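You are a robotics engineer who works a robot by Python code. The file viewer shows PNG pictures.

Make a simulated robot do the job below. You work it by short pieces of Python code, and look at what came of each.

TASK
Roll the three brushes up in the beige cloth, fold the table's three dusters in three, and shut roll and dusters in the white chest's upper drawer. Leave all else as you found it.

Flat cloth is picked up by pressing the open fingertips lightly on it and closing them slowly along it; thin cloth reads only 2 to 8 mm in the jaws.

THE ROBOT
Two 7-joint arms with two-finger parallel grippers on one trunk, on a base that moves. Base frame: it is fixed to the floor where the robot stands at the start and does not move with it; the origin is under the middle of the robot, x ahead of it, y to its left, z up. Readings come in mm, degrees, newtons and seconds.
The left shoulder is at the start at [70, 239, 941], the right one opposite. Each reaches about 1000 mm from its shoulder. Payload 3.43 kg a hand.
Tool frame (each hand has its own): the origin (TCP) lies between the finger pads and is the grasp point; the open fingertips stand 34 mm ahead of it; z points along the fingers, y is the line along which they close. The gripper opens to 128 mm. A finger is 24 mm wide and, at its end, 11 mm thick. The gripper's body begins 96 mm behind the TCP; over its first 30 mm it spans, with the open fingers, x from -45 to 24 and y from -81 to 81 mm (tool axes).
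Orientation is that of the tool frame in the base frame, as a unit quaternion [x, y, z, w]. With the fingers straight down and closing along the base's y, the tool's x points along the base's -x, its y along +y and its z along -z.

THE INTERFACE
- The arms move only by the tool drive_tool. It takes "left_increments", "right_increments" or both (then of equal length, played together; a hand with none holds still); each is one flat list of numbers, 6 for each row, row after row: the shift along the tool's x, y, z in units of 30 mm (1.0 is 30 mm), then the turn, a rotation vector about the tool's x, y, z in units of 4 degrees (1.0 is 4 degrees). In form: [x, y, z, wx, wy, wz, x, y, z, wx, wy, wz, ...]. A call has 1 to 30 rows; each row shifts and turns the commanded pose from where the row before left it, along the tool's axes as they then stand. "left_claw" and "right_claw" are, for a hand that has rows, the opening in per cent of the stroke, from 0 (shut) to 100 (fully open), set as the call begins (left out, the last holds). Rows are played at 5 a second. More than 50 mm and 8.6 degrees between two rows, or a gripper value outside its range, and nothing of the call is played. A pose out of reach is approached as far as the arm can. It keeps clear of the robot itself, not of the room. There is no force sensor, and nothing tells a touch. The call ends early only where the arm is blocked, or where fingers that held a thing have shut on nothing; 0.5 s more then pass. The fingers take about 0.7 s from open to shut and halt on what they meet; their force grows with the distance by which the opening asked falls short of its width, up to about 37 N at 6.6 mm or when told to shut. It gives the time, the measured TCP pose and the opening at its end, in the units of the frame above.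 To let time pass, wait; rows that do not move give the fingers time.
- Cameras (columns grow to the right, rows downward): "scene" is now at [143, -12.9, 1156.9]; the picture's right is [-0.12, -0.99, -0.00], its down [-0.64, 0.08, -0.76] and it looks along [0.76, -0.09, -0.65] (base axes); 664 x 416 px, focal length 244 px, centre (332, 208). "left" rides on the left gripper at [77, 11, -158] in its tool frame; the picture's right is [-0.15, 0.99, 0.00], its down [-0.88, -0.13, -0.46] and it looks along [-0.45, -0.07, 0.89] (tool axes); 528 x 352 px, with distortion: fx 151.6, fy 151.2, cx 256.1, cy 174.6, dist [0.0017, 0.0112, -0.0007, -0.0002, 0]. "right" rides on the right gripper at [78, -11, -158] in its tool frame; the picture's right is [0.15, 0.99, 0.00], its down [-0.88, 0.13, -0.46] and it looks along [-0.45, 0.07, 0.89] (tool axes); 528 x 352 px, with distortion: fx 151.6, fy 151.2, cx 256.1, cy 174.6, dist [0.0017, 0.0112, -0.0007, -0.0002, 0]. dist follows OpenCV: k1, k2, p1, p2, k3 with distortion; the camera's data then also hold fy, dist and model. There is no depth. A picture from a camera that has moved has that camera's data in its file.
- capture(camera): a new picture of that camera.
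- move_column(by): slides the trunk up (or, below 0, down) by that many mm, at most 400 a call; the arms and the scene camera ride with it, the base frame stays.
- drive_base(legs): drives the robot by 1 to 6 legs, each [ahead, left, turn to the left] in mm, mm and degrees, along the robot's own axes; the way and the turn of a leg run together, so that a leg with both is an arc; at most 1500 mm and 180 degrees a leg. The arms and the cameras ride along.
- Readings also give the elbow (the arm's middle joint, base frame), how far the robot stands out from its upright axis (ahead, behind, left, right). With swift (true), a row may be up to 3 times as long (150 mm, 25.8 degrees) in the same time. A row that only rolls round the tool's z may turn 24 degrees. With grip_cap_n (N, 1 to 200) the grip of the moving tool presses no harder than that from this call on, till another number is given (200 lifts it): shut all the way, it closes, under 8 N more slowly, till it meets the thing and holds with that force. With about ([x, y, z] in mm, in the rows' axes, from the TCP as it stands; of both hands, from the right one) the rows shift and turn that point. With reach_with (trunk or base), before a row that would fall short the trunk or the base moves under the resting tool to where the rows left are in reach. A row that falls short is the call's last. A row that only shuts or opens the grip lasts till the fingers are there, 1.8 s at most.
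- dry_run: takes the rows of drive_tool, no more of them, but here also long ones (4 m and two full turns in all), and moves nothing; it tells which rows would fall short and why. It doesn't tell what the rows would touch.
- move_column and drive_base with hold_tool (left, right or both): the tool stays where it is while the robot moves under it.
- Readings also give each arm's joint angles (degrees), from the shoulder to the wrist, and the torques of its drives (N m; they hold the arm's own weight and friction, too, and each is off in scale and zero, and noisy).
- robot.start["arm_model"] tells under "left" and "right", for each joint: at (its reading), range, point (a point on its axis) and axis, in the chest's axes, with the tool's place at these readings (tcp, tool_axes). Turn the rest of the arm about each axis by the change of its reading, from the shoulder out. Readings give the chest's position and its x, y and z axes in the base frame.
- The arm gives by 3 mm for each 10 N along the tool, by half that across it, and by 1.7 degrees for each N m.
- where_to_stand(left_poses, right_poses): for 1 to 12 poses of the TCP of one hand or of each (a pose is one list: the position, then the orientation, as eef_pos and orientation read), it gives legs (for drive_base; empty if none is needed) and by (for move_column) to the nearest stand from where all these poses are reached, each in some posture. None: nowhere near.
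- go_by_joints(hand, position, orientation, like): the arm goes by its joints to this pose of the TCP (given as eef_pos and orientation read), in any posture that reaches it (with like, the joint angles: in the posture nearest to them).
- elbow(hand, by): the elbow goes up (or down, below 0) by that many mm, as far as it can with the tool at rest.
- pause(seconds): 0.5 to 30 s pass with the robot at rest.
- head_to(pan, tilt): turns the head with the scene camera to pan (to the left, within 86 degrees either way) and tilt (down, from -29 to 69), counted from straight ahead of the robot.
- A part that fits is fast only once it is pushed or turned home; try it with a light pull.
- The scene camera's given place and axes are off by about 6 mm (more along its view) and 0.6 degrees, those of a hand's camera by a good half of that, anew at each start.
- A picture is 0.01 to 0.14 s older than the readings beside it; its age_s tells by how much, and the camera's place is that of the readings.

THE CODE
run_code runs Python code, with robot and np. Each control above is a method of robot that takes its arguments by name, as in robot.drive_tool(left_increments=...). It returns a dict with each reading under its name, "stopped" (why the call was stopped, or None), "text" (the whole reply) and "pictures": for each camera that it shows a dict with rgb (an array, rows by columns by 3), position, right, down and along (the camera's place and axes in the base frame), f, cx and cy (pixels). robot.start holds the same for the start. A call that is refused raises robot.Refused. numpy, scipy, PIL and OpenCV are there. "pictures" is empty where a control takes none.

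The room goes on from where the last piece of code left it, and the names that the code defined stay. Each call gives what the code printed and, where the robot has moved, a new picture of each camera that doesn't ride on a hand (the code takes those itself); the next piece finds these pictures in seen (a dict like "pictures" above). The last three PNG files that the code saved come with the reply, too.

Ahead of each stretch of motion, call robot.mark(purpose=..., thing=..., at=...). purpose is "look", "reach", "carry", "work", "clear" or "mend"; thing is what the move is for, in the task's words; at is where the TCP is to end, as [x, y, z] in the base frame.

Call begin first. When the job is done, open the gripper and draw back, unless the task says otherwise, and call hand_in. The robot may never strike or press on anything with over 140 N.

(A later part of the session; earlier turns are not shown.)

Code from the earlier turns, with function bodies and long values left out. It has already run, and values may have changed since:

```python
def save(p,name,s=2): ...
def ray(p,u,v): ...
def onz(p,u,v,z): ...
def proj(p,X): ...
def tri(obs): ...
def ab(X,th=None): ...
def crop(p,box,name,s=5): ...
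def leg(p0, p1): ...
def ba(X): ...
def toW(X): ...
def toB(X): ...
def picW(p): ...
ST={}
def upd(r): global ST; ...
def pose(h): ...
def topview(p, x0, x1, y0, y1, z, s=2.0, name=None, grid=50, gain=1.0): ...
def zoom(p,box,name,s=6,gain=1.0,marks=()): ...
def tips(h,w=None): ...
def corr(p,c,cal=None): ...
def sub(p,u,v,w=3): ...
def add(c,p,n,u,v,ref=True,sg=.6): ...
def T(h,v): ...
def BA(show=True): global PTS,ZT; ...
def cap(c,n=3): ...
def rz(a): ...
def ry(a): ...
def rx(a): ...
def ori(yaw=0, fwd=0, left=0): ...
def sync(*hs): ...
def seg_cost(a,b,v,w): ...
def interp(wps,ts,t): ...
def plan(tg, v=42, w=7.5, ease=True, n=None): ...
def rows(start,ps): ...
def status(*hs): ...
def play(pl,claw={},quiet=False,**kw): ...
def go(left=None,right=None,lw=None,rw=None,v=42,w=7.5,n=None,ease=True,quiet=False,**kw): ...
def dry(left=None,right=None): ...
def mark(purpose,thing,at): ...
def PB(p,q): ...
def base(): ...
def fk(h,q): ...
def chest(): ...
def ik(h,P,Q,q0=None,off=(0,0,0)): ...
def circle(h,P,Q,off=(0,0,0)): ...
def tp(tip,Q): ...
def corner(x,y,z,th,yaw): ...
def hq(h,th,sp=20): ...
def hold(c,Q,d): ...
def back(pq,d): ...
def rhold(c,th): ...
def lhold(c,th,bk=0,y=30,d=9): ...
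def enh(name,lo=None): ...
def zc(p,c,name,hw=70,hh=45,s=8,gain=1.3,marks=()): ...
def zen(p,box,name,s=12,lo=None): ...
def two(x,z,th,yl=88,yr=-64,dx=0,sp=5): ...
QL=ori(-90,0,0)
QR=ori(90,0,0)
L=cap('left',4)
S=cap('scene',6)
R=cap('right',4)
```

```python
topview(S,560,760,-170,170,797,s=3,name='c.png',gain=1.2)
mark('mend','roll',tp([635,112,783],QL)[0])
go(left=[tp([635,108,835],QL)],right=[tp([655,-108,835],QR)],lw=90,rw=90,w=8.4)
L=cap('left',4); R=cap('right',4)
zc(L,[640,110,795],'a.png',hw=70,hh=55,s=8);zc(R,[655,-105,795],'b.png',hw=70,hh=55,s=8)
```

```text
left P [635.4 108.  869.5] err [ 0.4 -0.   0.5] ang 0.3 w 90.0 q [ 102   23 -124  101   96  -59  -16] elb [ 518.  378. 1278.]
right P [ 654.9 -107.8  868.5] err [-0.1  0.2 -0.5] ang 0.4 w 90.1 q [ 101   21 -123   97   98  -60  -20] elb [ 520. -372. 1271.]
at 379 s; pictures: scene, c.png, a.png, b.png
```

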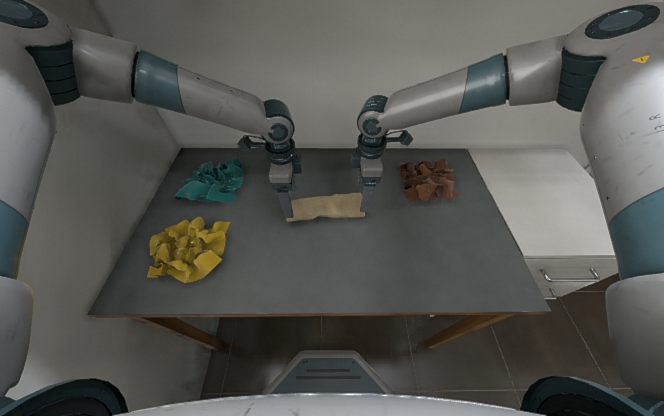

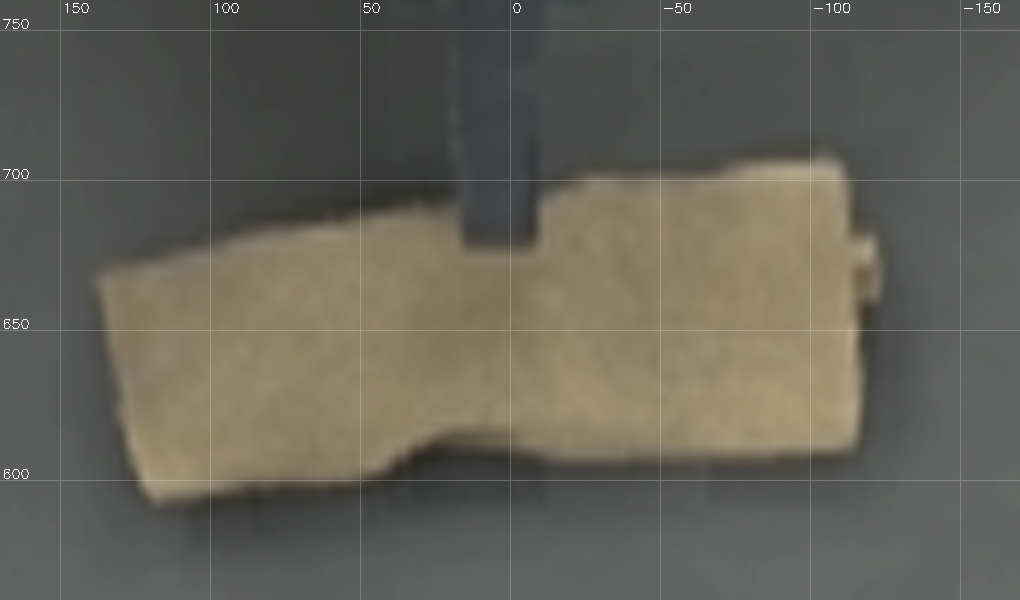

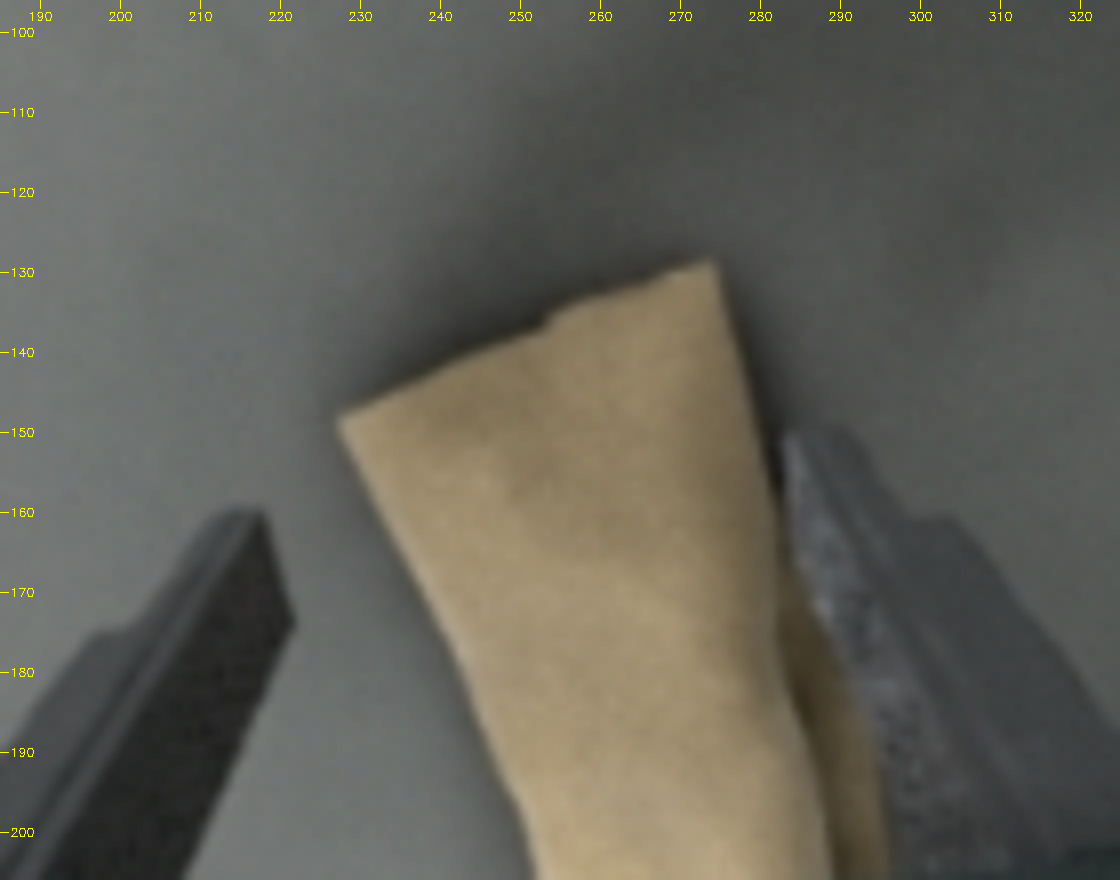

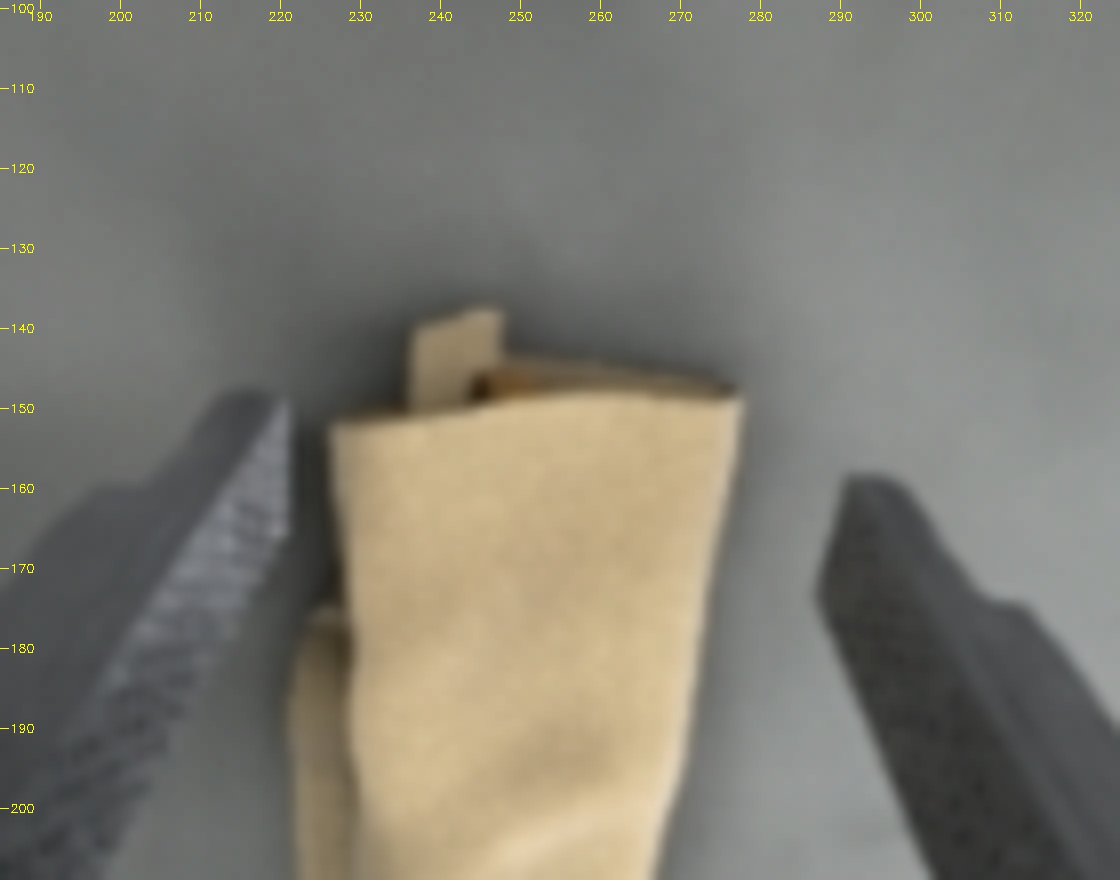

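```python
pl=tp([652,-112,828],ori(90,0,60))
print(pl[0]+pl[1].apply([78,-11,-158]))
dry(right=[pl])
mark('look','roll',pl[0])
go(right=[pl],rw=100,w=8.4)
R=cap('right',8)
u,v=proj(R,[655,-115,795]);zen(R,(u-50,v-32,u+50,v+28),'a.png',12);save(R,'b.png')
```

```text
[ 663.  -317.3  856.5]
every row is in reach
right P [ 651.8 -142.4  844. ] err [-0.2 -0.9 -1. ] ang 0.1 w 100.2 q [ 64  48 -88  89 137 -44 -85] elb [ 393. -540. 1076.]
at 381 s; pictures: scene, a.png, b.png
```

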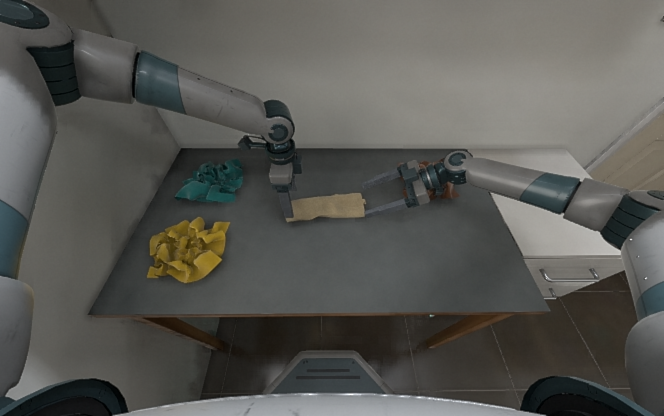

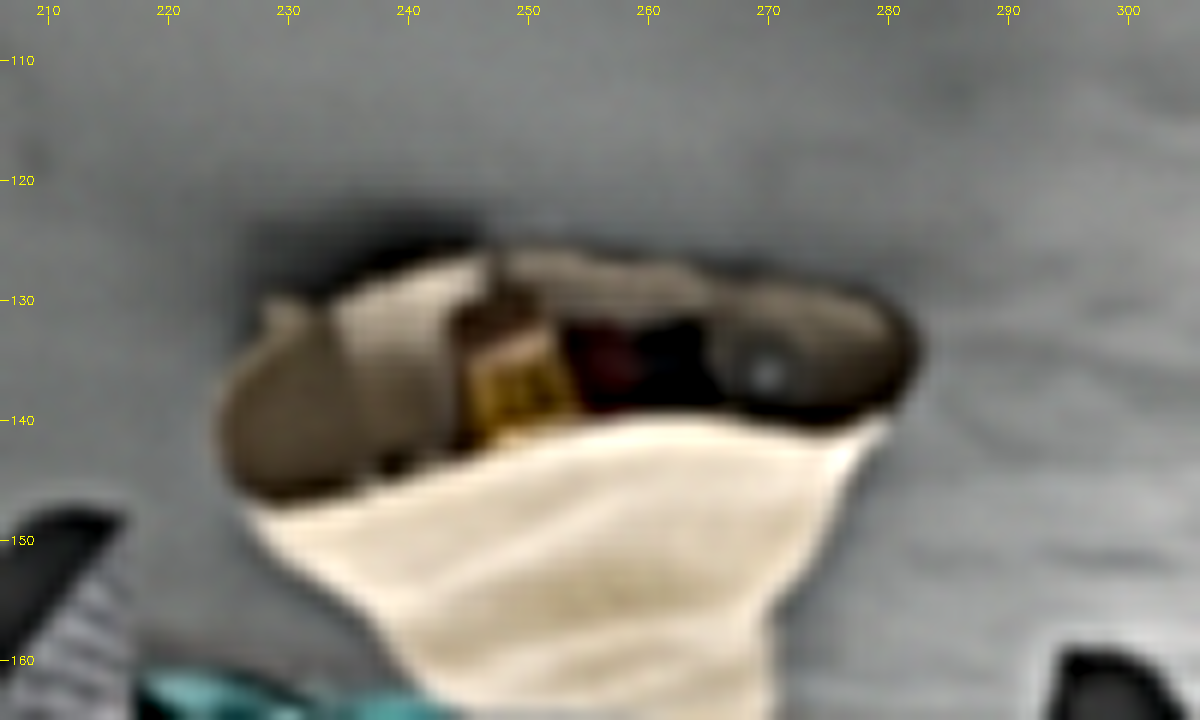

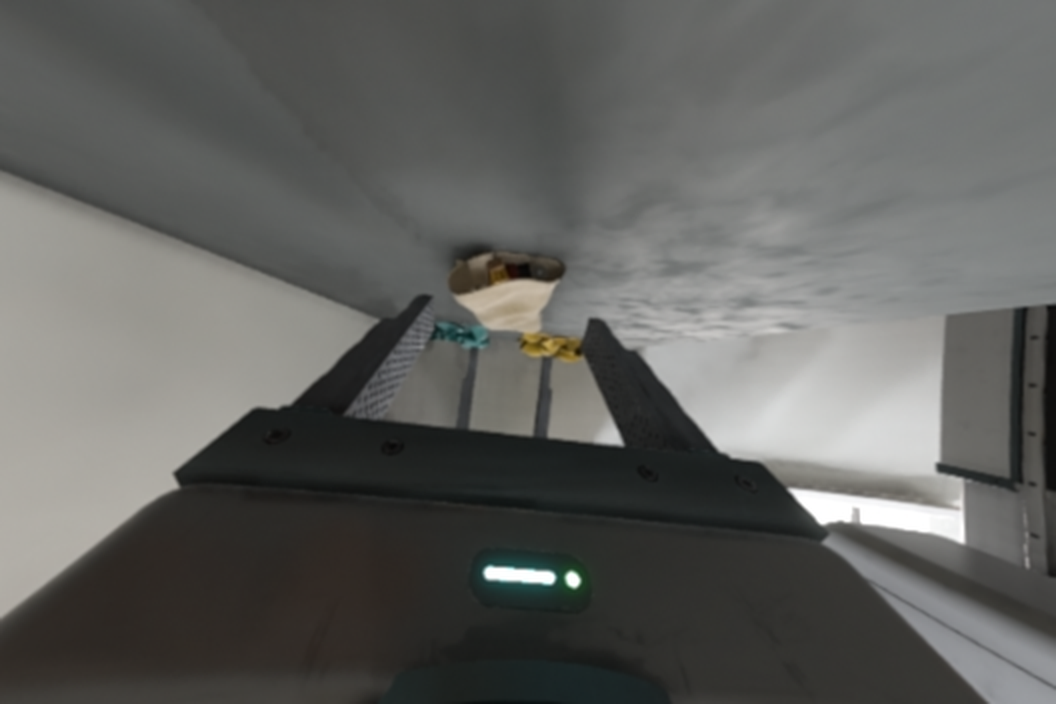

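```python
Qt=ori(180,-12)
def fcorner(x,y,z,th,yaw):  # pose from the fingertip's lowest (far) corner for a backward tilt
    a=np.radians(-th);return tp([x-12*np.cos(a),y,z+12*np.sin(a)],ori(yaw,th))
pre=fcorner(722,-5,825,-12,180)
dry(right=[tp([690,-90,860],ori(130,-5,25)),pre])
mark('mend','beige cloth',pre[0])
go(right=[tp([690,-90,860],ori(130,-5,25)),pre],left=[tp([630,150,850],QL),tp([630,165,850],QL)],rw=48,lw=46,w=8.4)
R=cap('right',6);S=cap('scene',5);L=cap('left',4)
zc(R,[680,0,790],'a.png',hw=90,hh=50,s=7);topview(R,600,760,-160,160,782,s=3.5,name='b.png')
zc(L,[640,120,795],'c.png',hw=60,hh=45,s=8)
```

```text
every row is in reach
left P [629.6 165.5 884.1] err [-0.4  0.5  0.1] ang 0.2 w 45.0 q [ 104   31 -125  106   95  -60  -20] elb [ 494.  431. 1287.]
right P [716.8  -6.3 859.3] err [-0.5 -1.3 -1.5] ang 0.4 w 49.2 q [  87    5 -105   60  105  -82 -128] elb [ 544. -250. 1179.]
at 386 s; pictures: scene, a.png, b.png, c.png
```

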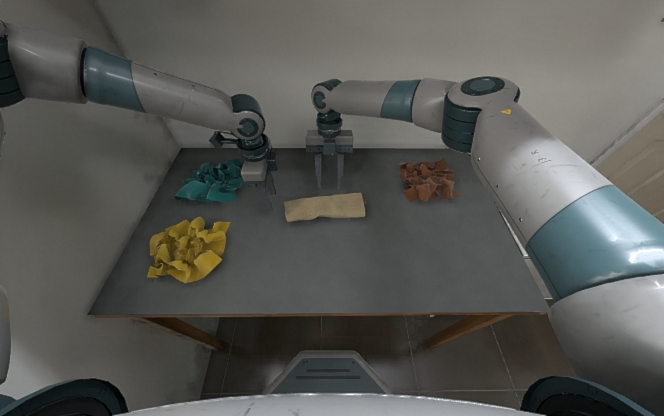

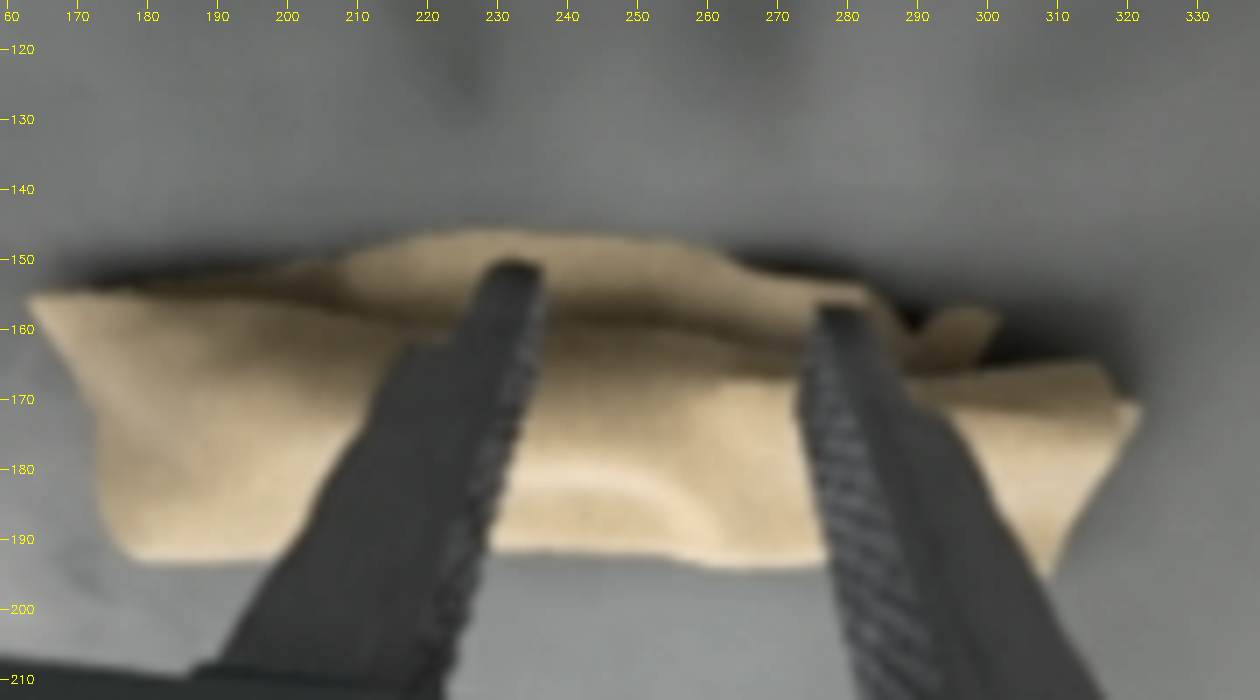

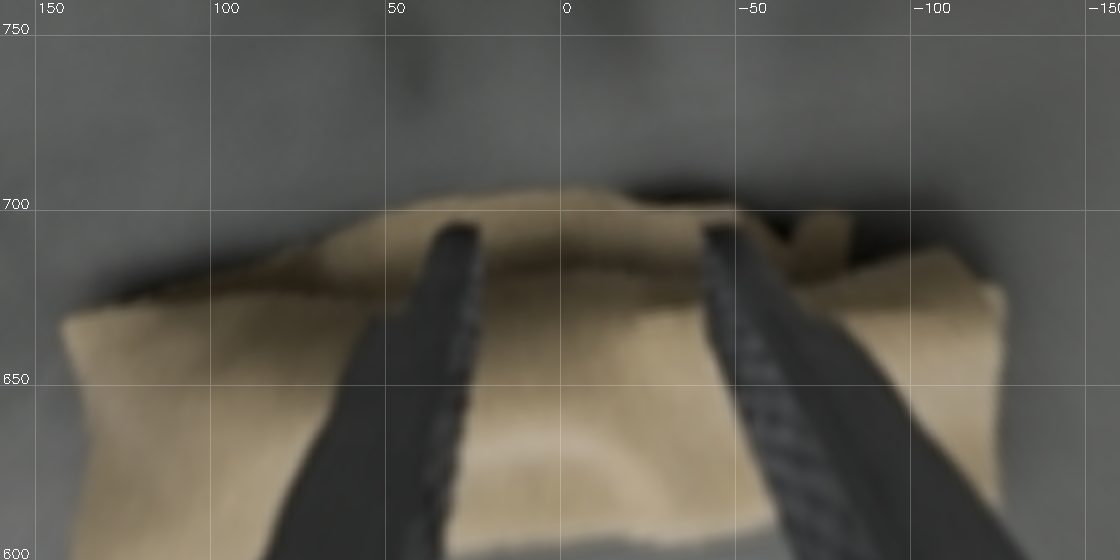

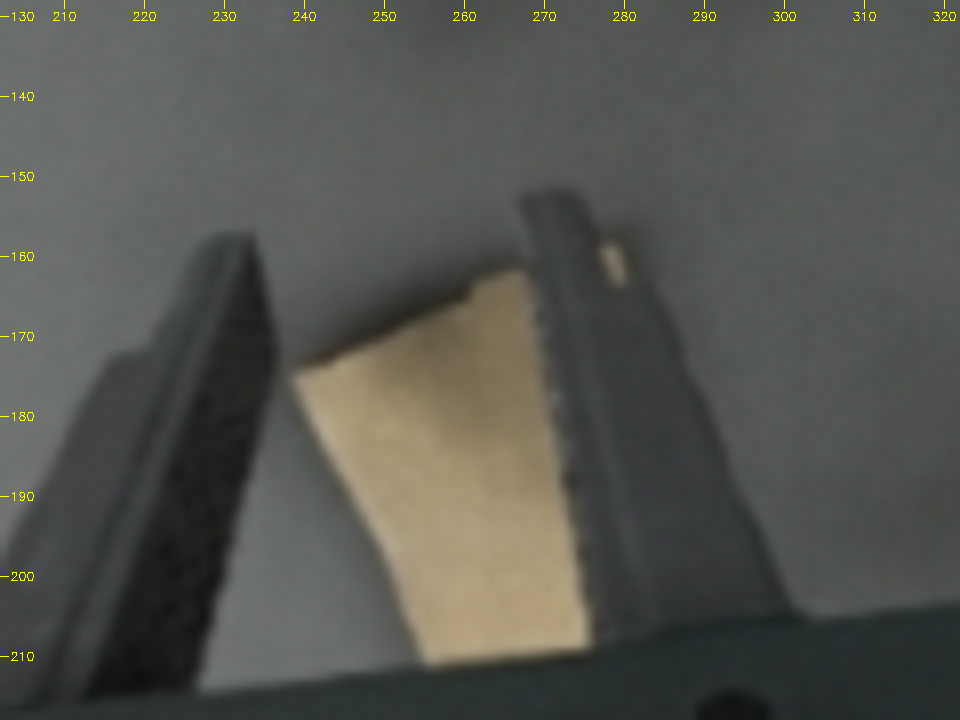

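```python
go(right=[fcorner(712,7,796,-12,180),fcorner(701,7,779.5,-12,180)],v=18)
go(right=[fcorner(726,7,779.2,-12,180)],v=12)
R=cap('right',4);topview(R,600,760,-160,160,782,s=3.5,name='b.png');None
```

```text
right P [696.9   5.8 816.3] err [ 0.5 -1.2  1. ] ang 0.4 w 46.9 q [  84    4 -108   62  103  -78 -125] elb [ 541. -245. 1157.]
right P [719.6   6.4 816.1] err [-1.7 -0.6  1.1] ang 0.9 w 47.2 q [  83    2 -106   53  104  -81 -130] elb [ 540. -223. 1149.]
at 389 s; pictures: scene, b.png
```

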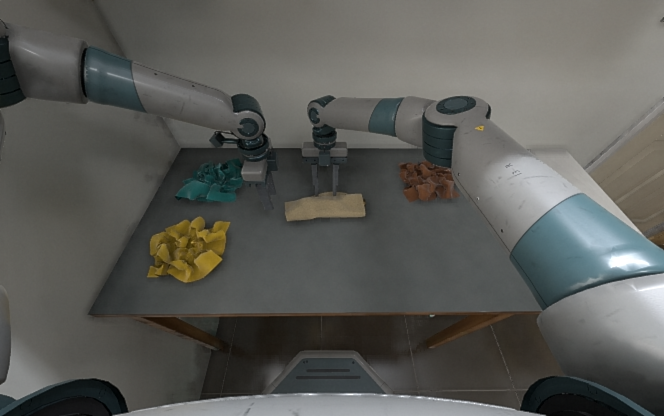

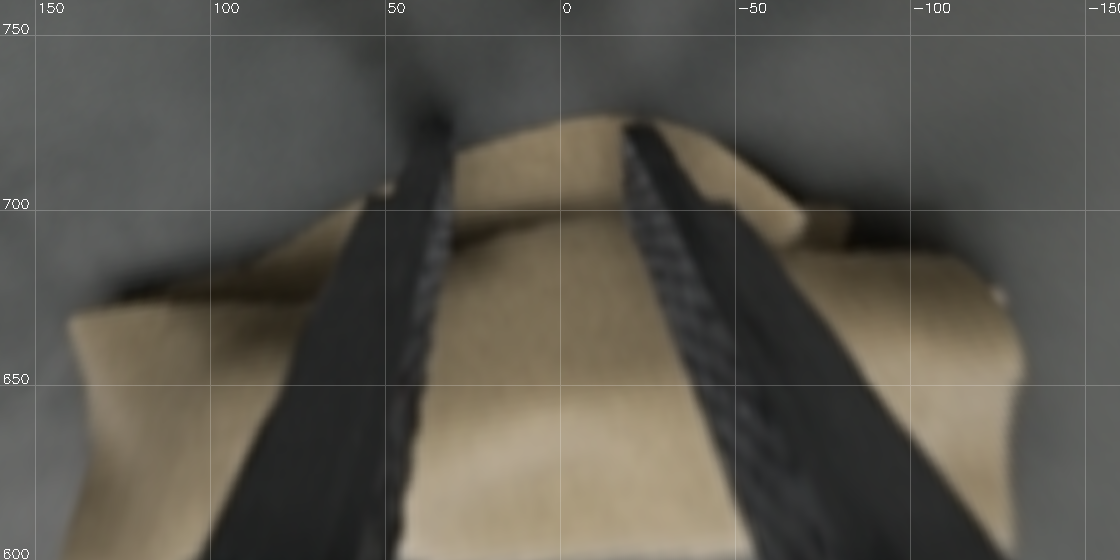

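```python
go(right=[fcorner(722,2,786,-12,180),fcorner(715,-6,785,-12,180),fcorner(715,-7,778.5,-12,180)],n=4,quiet=True)
go(rw=26,n=2,grip_cap_n=15,quiet=True);go(rw=0,n=3,grip_cap_n=25)
if ST['right_grip_width']>1:
    mark('work','beige cloth',tp([540,0,860],ori(180,35))[0])
    go(right=[tp([708,-5,815],ori(180,-12)),tp([680,0,865],ori(180,-4)),tp([620,2,895],ori(180,12))],v=28)
R=cap('right',4);S=cap('scene',5);L=cap('left',4)
zc(R,[640,0,820],'a.png',hw=100,hh=60,s=6);zc(S,[640,0,820],'c.png',hw=60,hh=40,s=10)
```

```text
right P [709.8  -7.5 816.5] err [-0.5 -0.5  2.2] ang 0.2 w 1.9 q [  84    5 -107   59  104  -79 -128] elb [ 541. -248. 1155.]
right P [612.6   1.4 927.8] err [-0.3 -0.6 -0.5] ang 0.4 w 1.9 q [ 101   14 -112  108   82  -70  -84] elb [ 534. -314. 1280.]
at 396 s; pictures: scene, a.png, c.png
```

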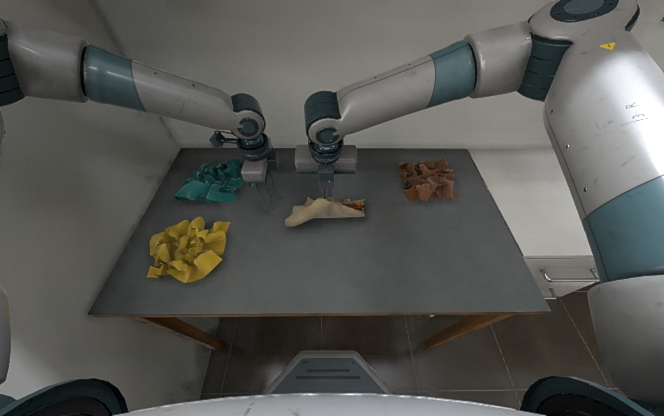

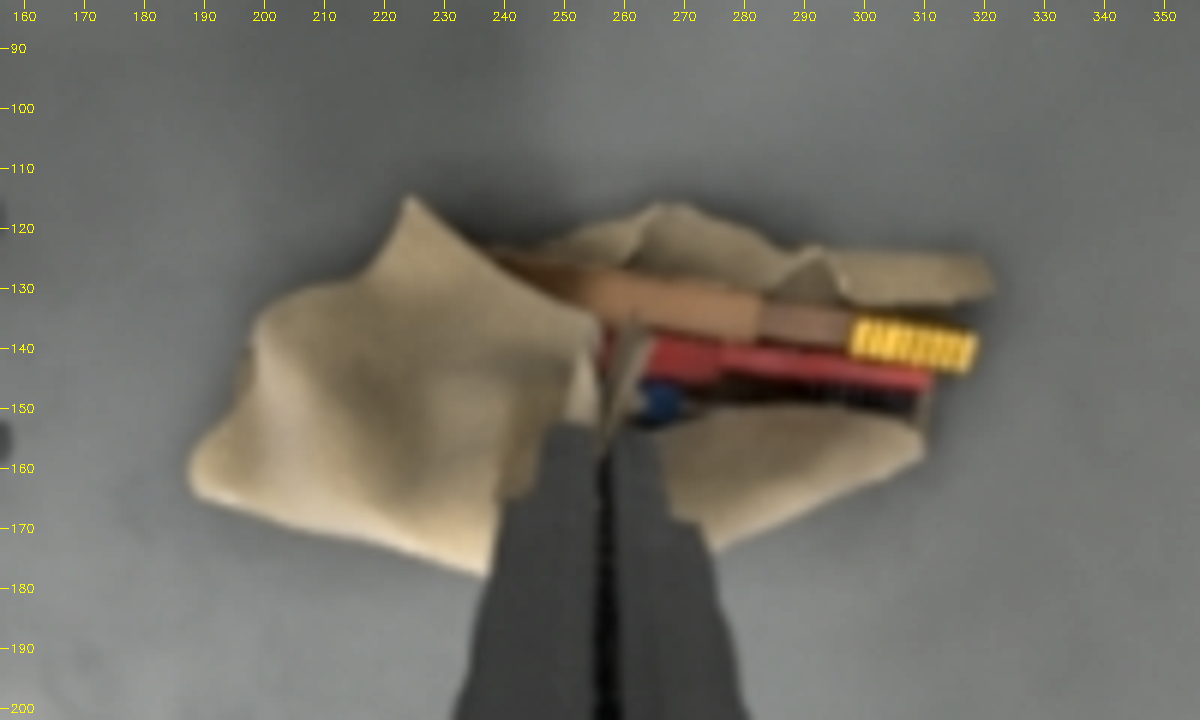

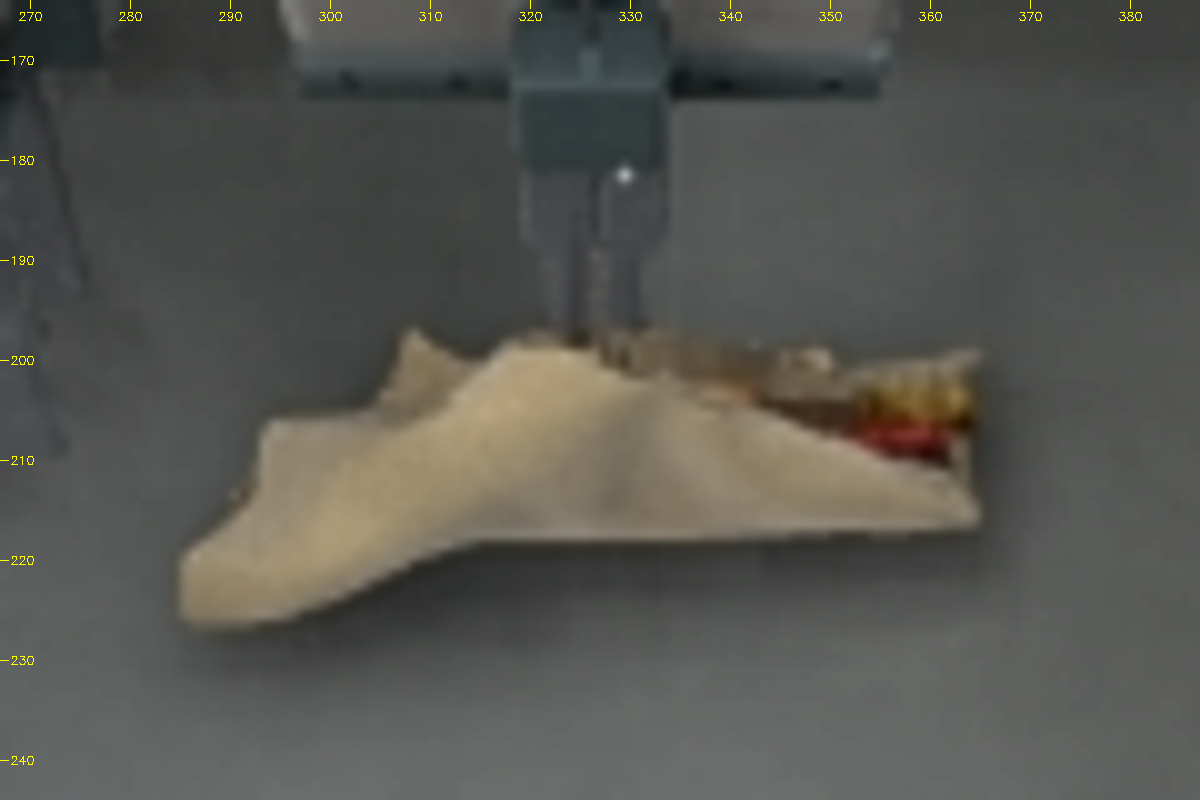

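```python
mark('work','beige cloth',tp([462,8,830],ori(180,50))[0])
r=upd(robot.drive_base(legs=[[-112,0,0]]));print(r['stopped'],base());sync()
go(right=[tp([478,8,860],ori(180,36)),tp([452,10,822],ori(180,52))],left=[tp([590,120,870],QL),tp([650,40,850],QL)],lw=76,v=34)
R=cap('right',4);S=cap('scene',5);L=cap('left',4)
zc(R,[570,0,790],'a.png',hw=110,hh=70,s=6);zc(L,[600,40,790],'b.png',hw=110,hh=80,s=5);topview(S,420,740,-170,170,783,s=3,name='c.png',gain=1.2);None
```

```text
None [-64.4  -3.3  -0.3]
left P [649.6  40.1 885. ] err [-0.4  0.1  1. ] ang 0.2 w 76.0 q [  96    9 -118   67  107  -68  -36] elb [ 433.  275. 1243.]
right P [424.8  10.3 843.7] err [-0.4  0.3  0.8] ang 0.2 w 1.9 q [  87   -3 -131  127   28 -102  -36] elb [ 429. -200. 1171.]
at 401 s; pictures: scene, a.png, b.png, c.png
```

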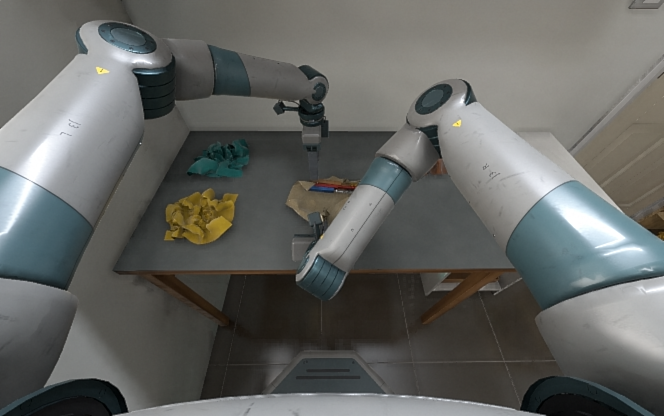

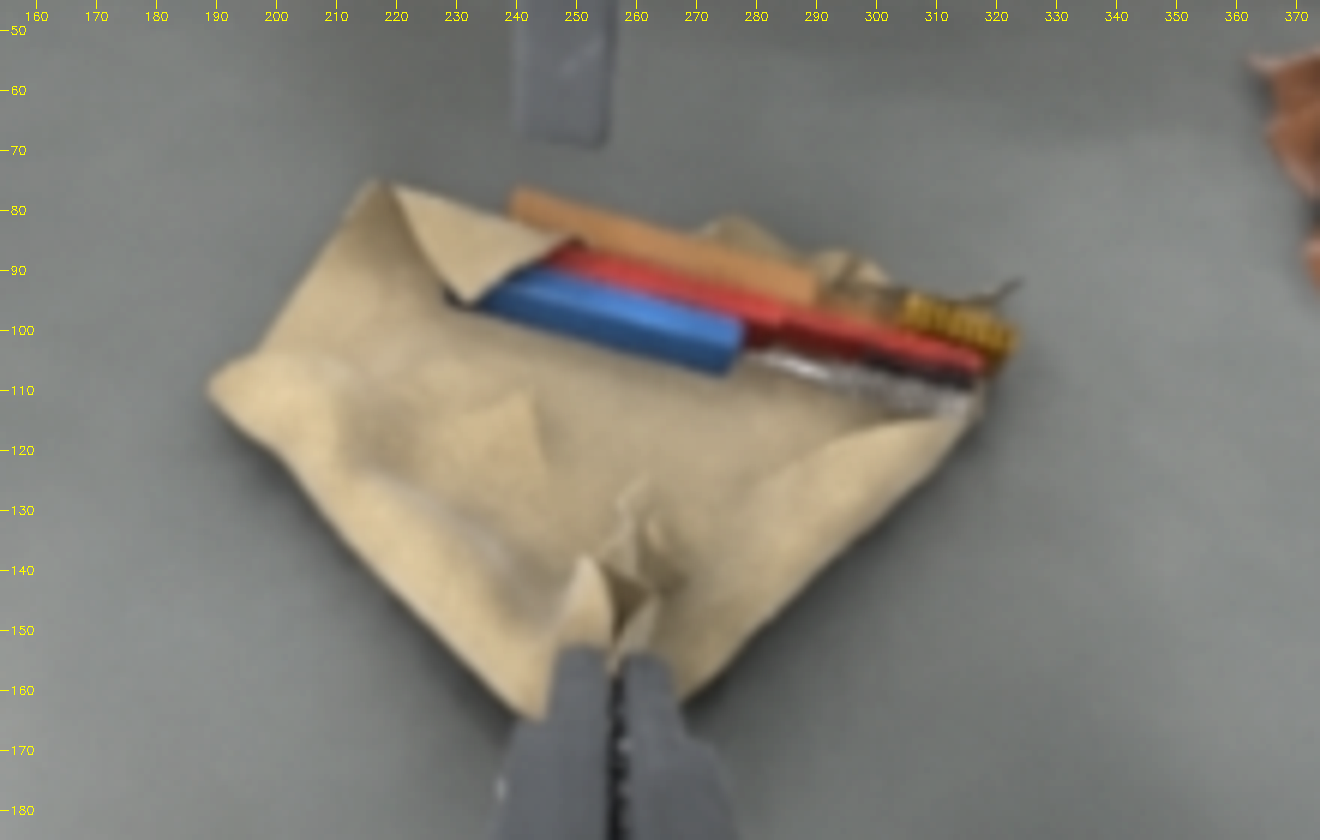

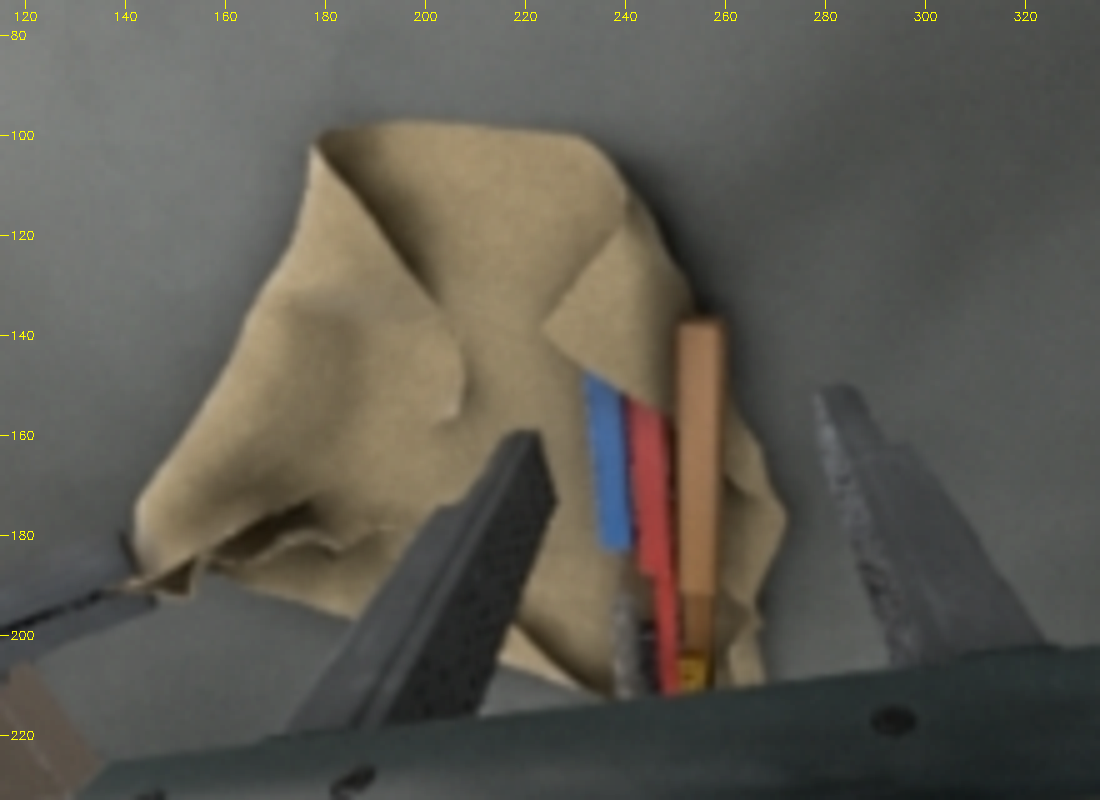

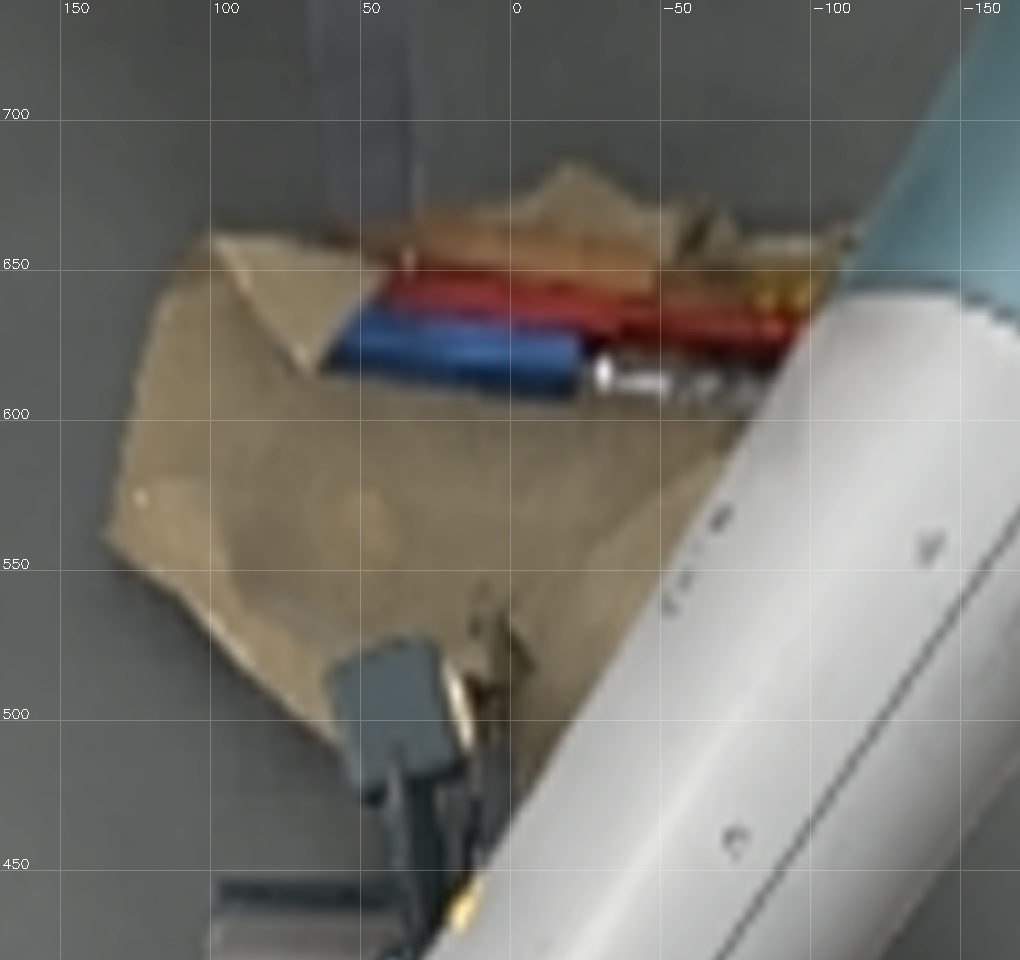

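```python
for nm,l,r in [('near-left corner',(204,158),(242,111)),('left fold tip',(178,102),(188.5,110)),('far-left corner',(223.5,138),(231.5,95.5)),('far-left fold',(240,112),(217,75)),('wood end',(255,137.5),(241,78)),('wood step',(255,192),(290,92)),('blue step',(238,183),(277,101))]:
    print(nm,tri([(L,*l),(R,*r)]))
topview(L,440,720,-130,170,786,s=3.5,name='a.png',gain=1.4);topview(R,440,720,-150,150,786,s=3.5,name='b.png');zen(R,(200,95,325,170),'c.png',10)
```

```text
near-left corner (array([563.7,  40.8, 799.4]), [array([-0.1, -0.3]), array([ 0.3, -0.1])])
left fold tip (array([550.8, 130.6, 795.5]), [array([-0.1, -0.1]), array([0.1, 0. ])])
far-left corner (array([604.5,  67.1, 793.6]), [array([0.3, 0.6]), array([-0.5,  0.1])])
far-left fold (array([641.2, 101.7, 803.3]), [array([0.8, 1.8]), array([-1.4,  0.1])])
wood end (array([657.2,  58. , 794.2]), [array([0.8, 1.9]), array([-1.7,  0.3])])
wood step (array([640.4, -46.7, 794.4]), [array([0.1, 0.4]), array([-0.4,  0.2])])
blue step (array([610.7, -21.5, 792.9]), [array([0. , 0.1]), array([-0.1,  0. ])])
at 401 s; pictures: a.png, b.png, c.png
```

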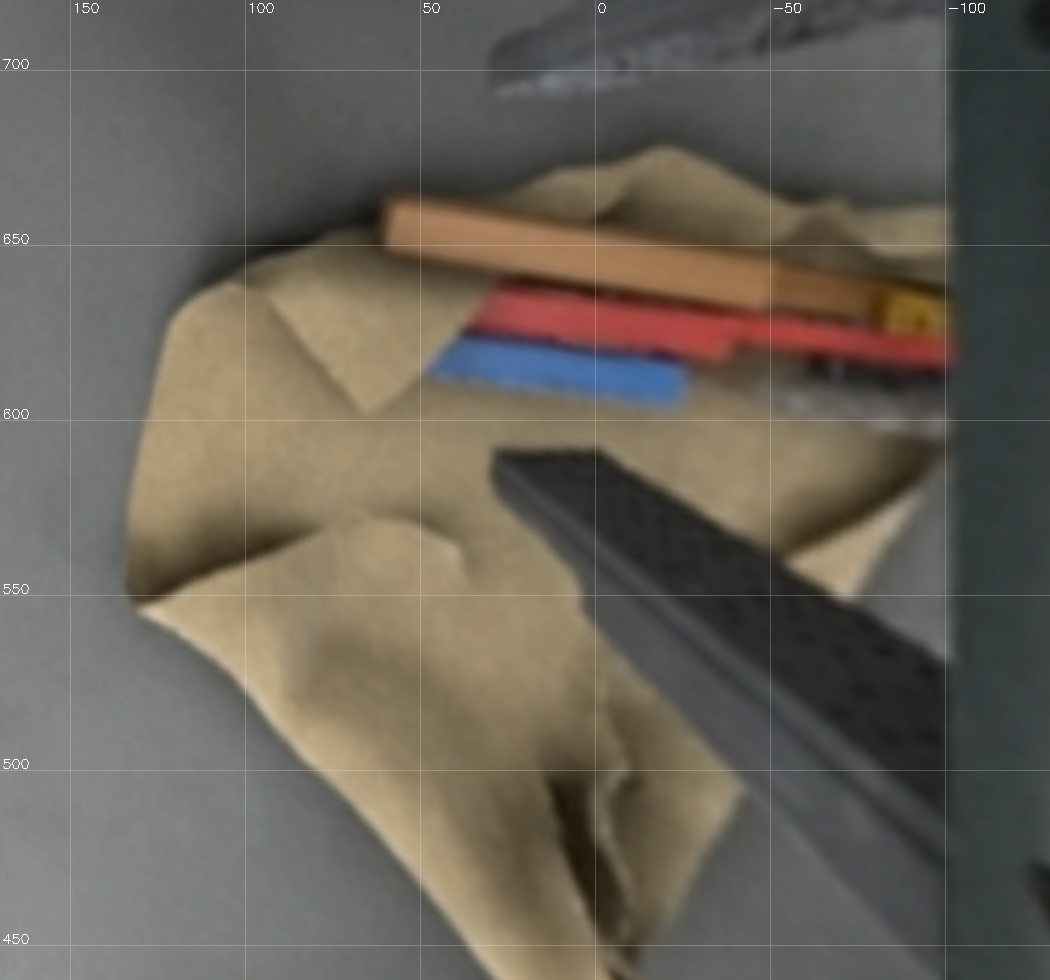

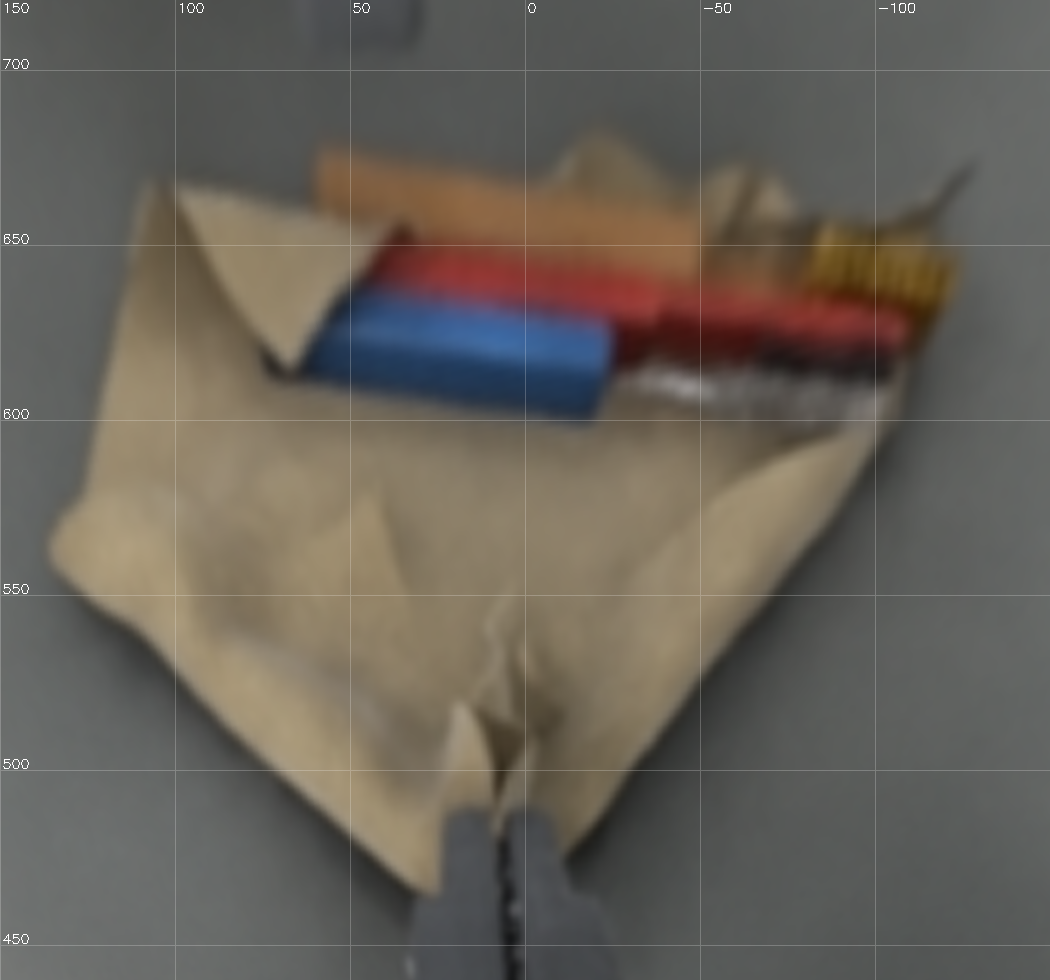

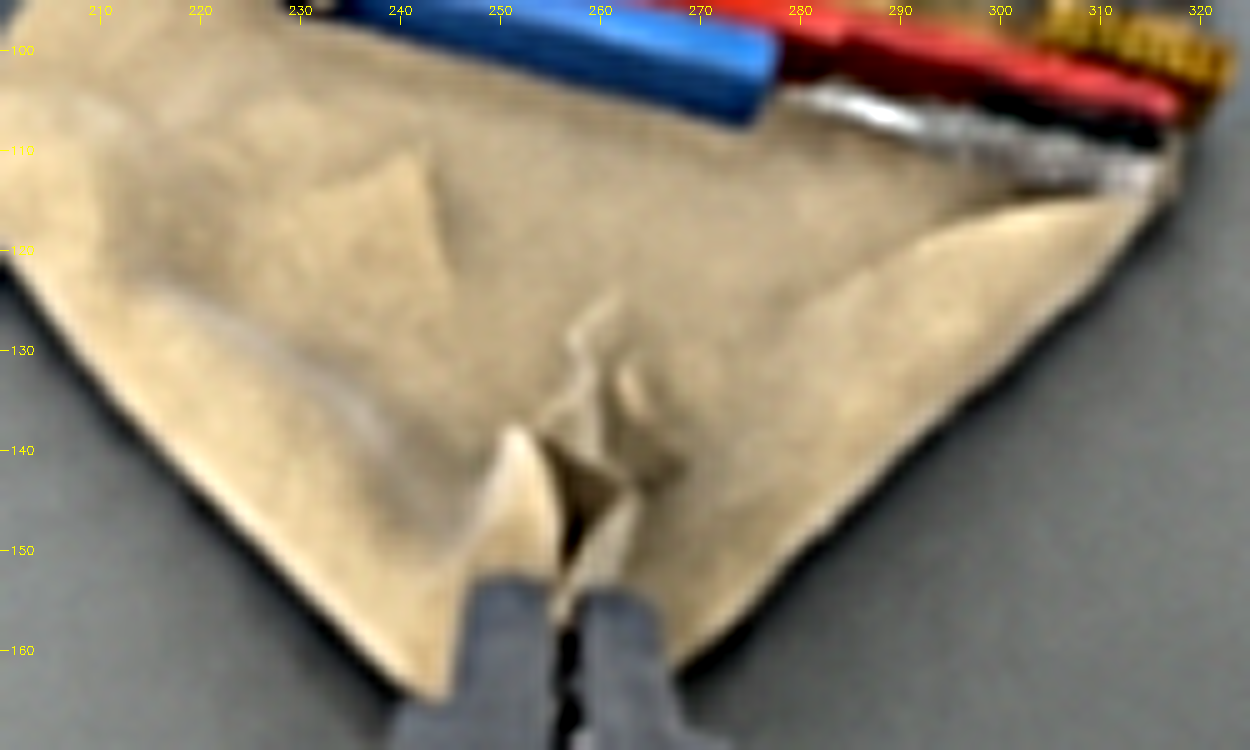

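```python
mark('mend','beige cloth',tp([560,55,786],QL)[0])
go(left=[tp([561,55,820],QL),tp([561,55,785.5],QL)],lw=42,v=34)
go(left=[tp([556,55,786],QL)],lw=0,n=3,grip_cap_n=25)
if ST['left_grip_width']>1:
    go(left=[tp([545,68,830],QL),tp([505,105,848],ori(-90,8,0))],v=26)
R=cap('right',4);S=cap('scene',5);L=cap('left',4)
zc(R,[540,20,800],'a.png',hw=110,hh=70,s=6);zc(L,[530,60,800],'b.png',hw=100,hh=70,s=5)
```

```text
left P [560.6  54.5 819.7] err [-0.4 -0.5  0.2] ang 0.1 w 49.0 q [  95   14 -123   88   97  -58  -19] elb [ 428.  315. 1232.]
left P [555.7  54.5 822.5] err [-0.3 -0.5  2.5] ang 0.3 w 5.0 q [  95   15 -123   89   97  -58  -19] elb [ 428.  318. 1234.]
left P [500.  104.3 881.8] err [-0.3 -0.7  0.1] ang 0.3 w 1.8 q [ 104   24 -124  112   82  -58   -1] elb [ 401.  388. 1291.]
at 406 s; pictures: scene, a.png, b.png
```

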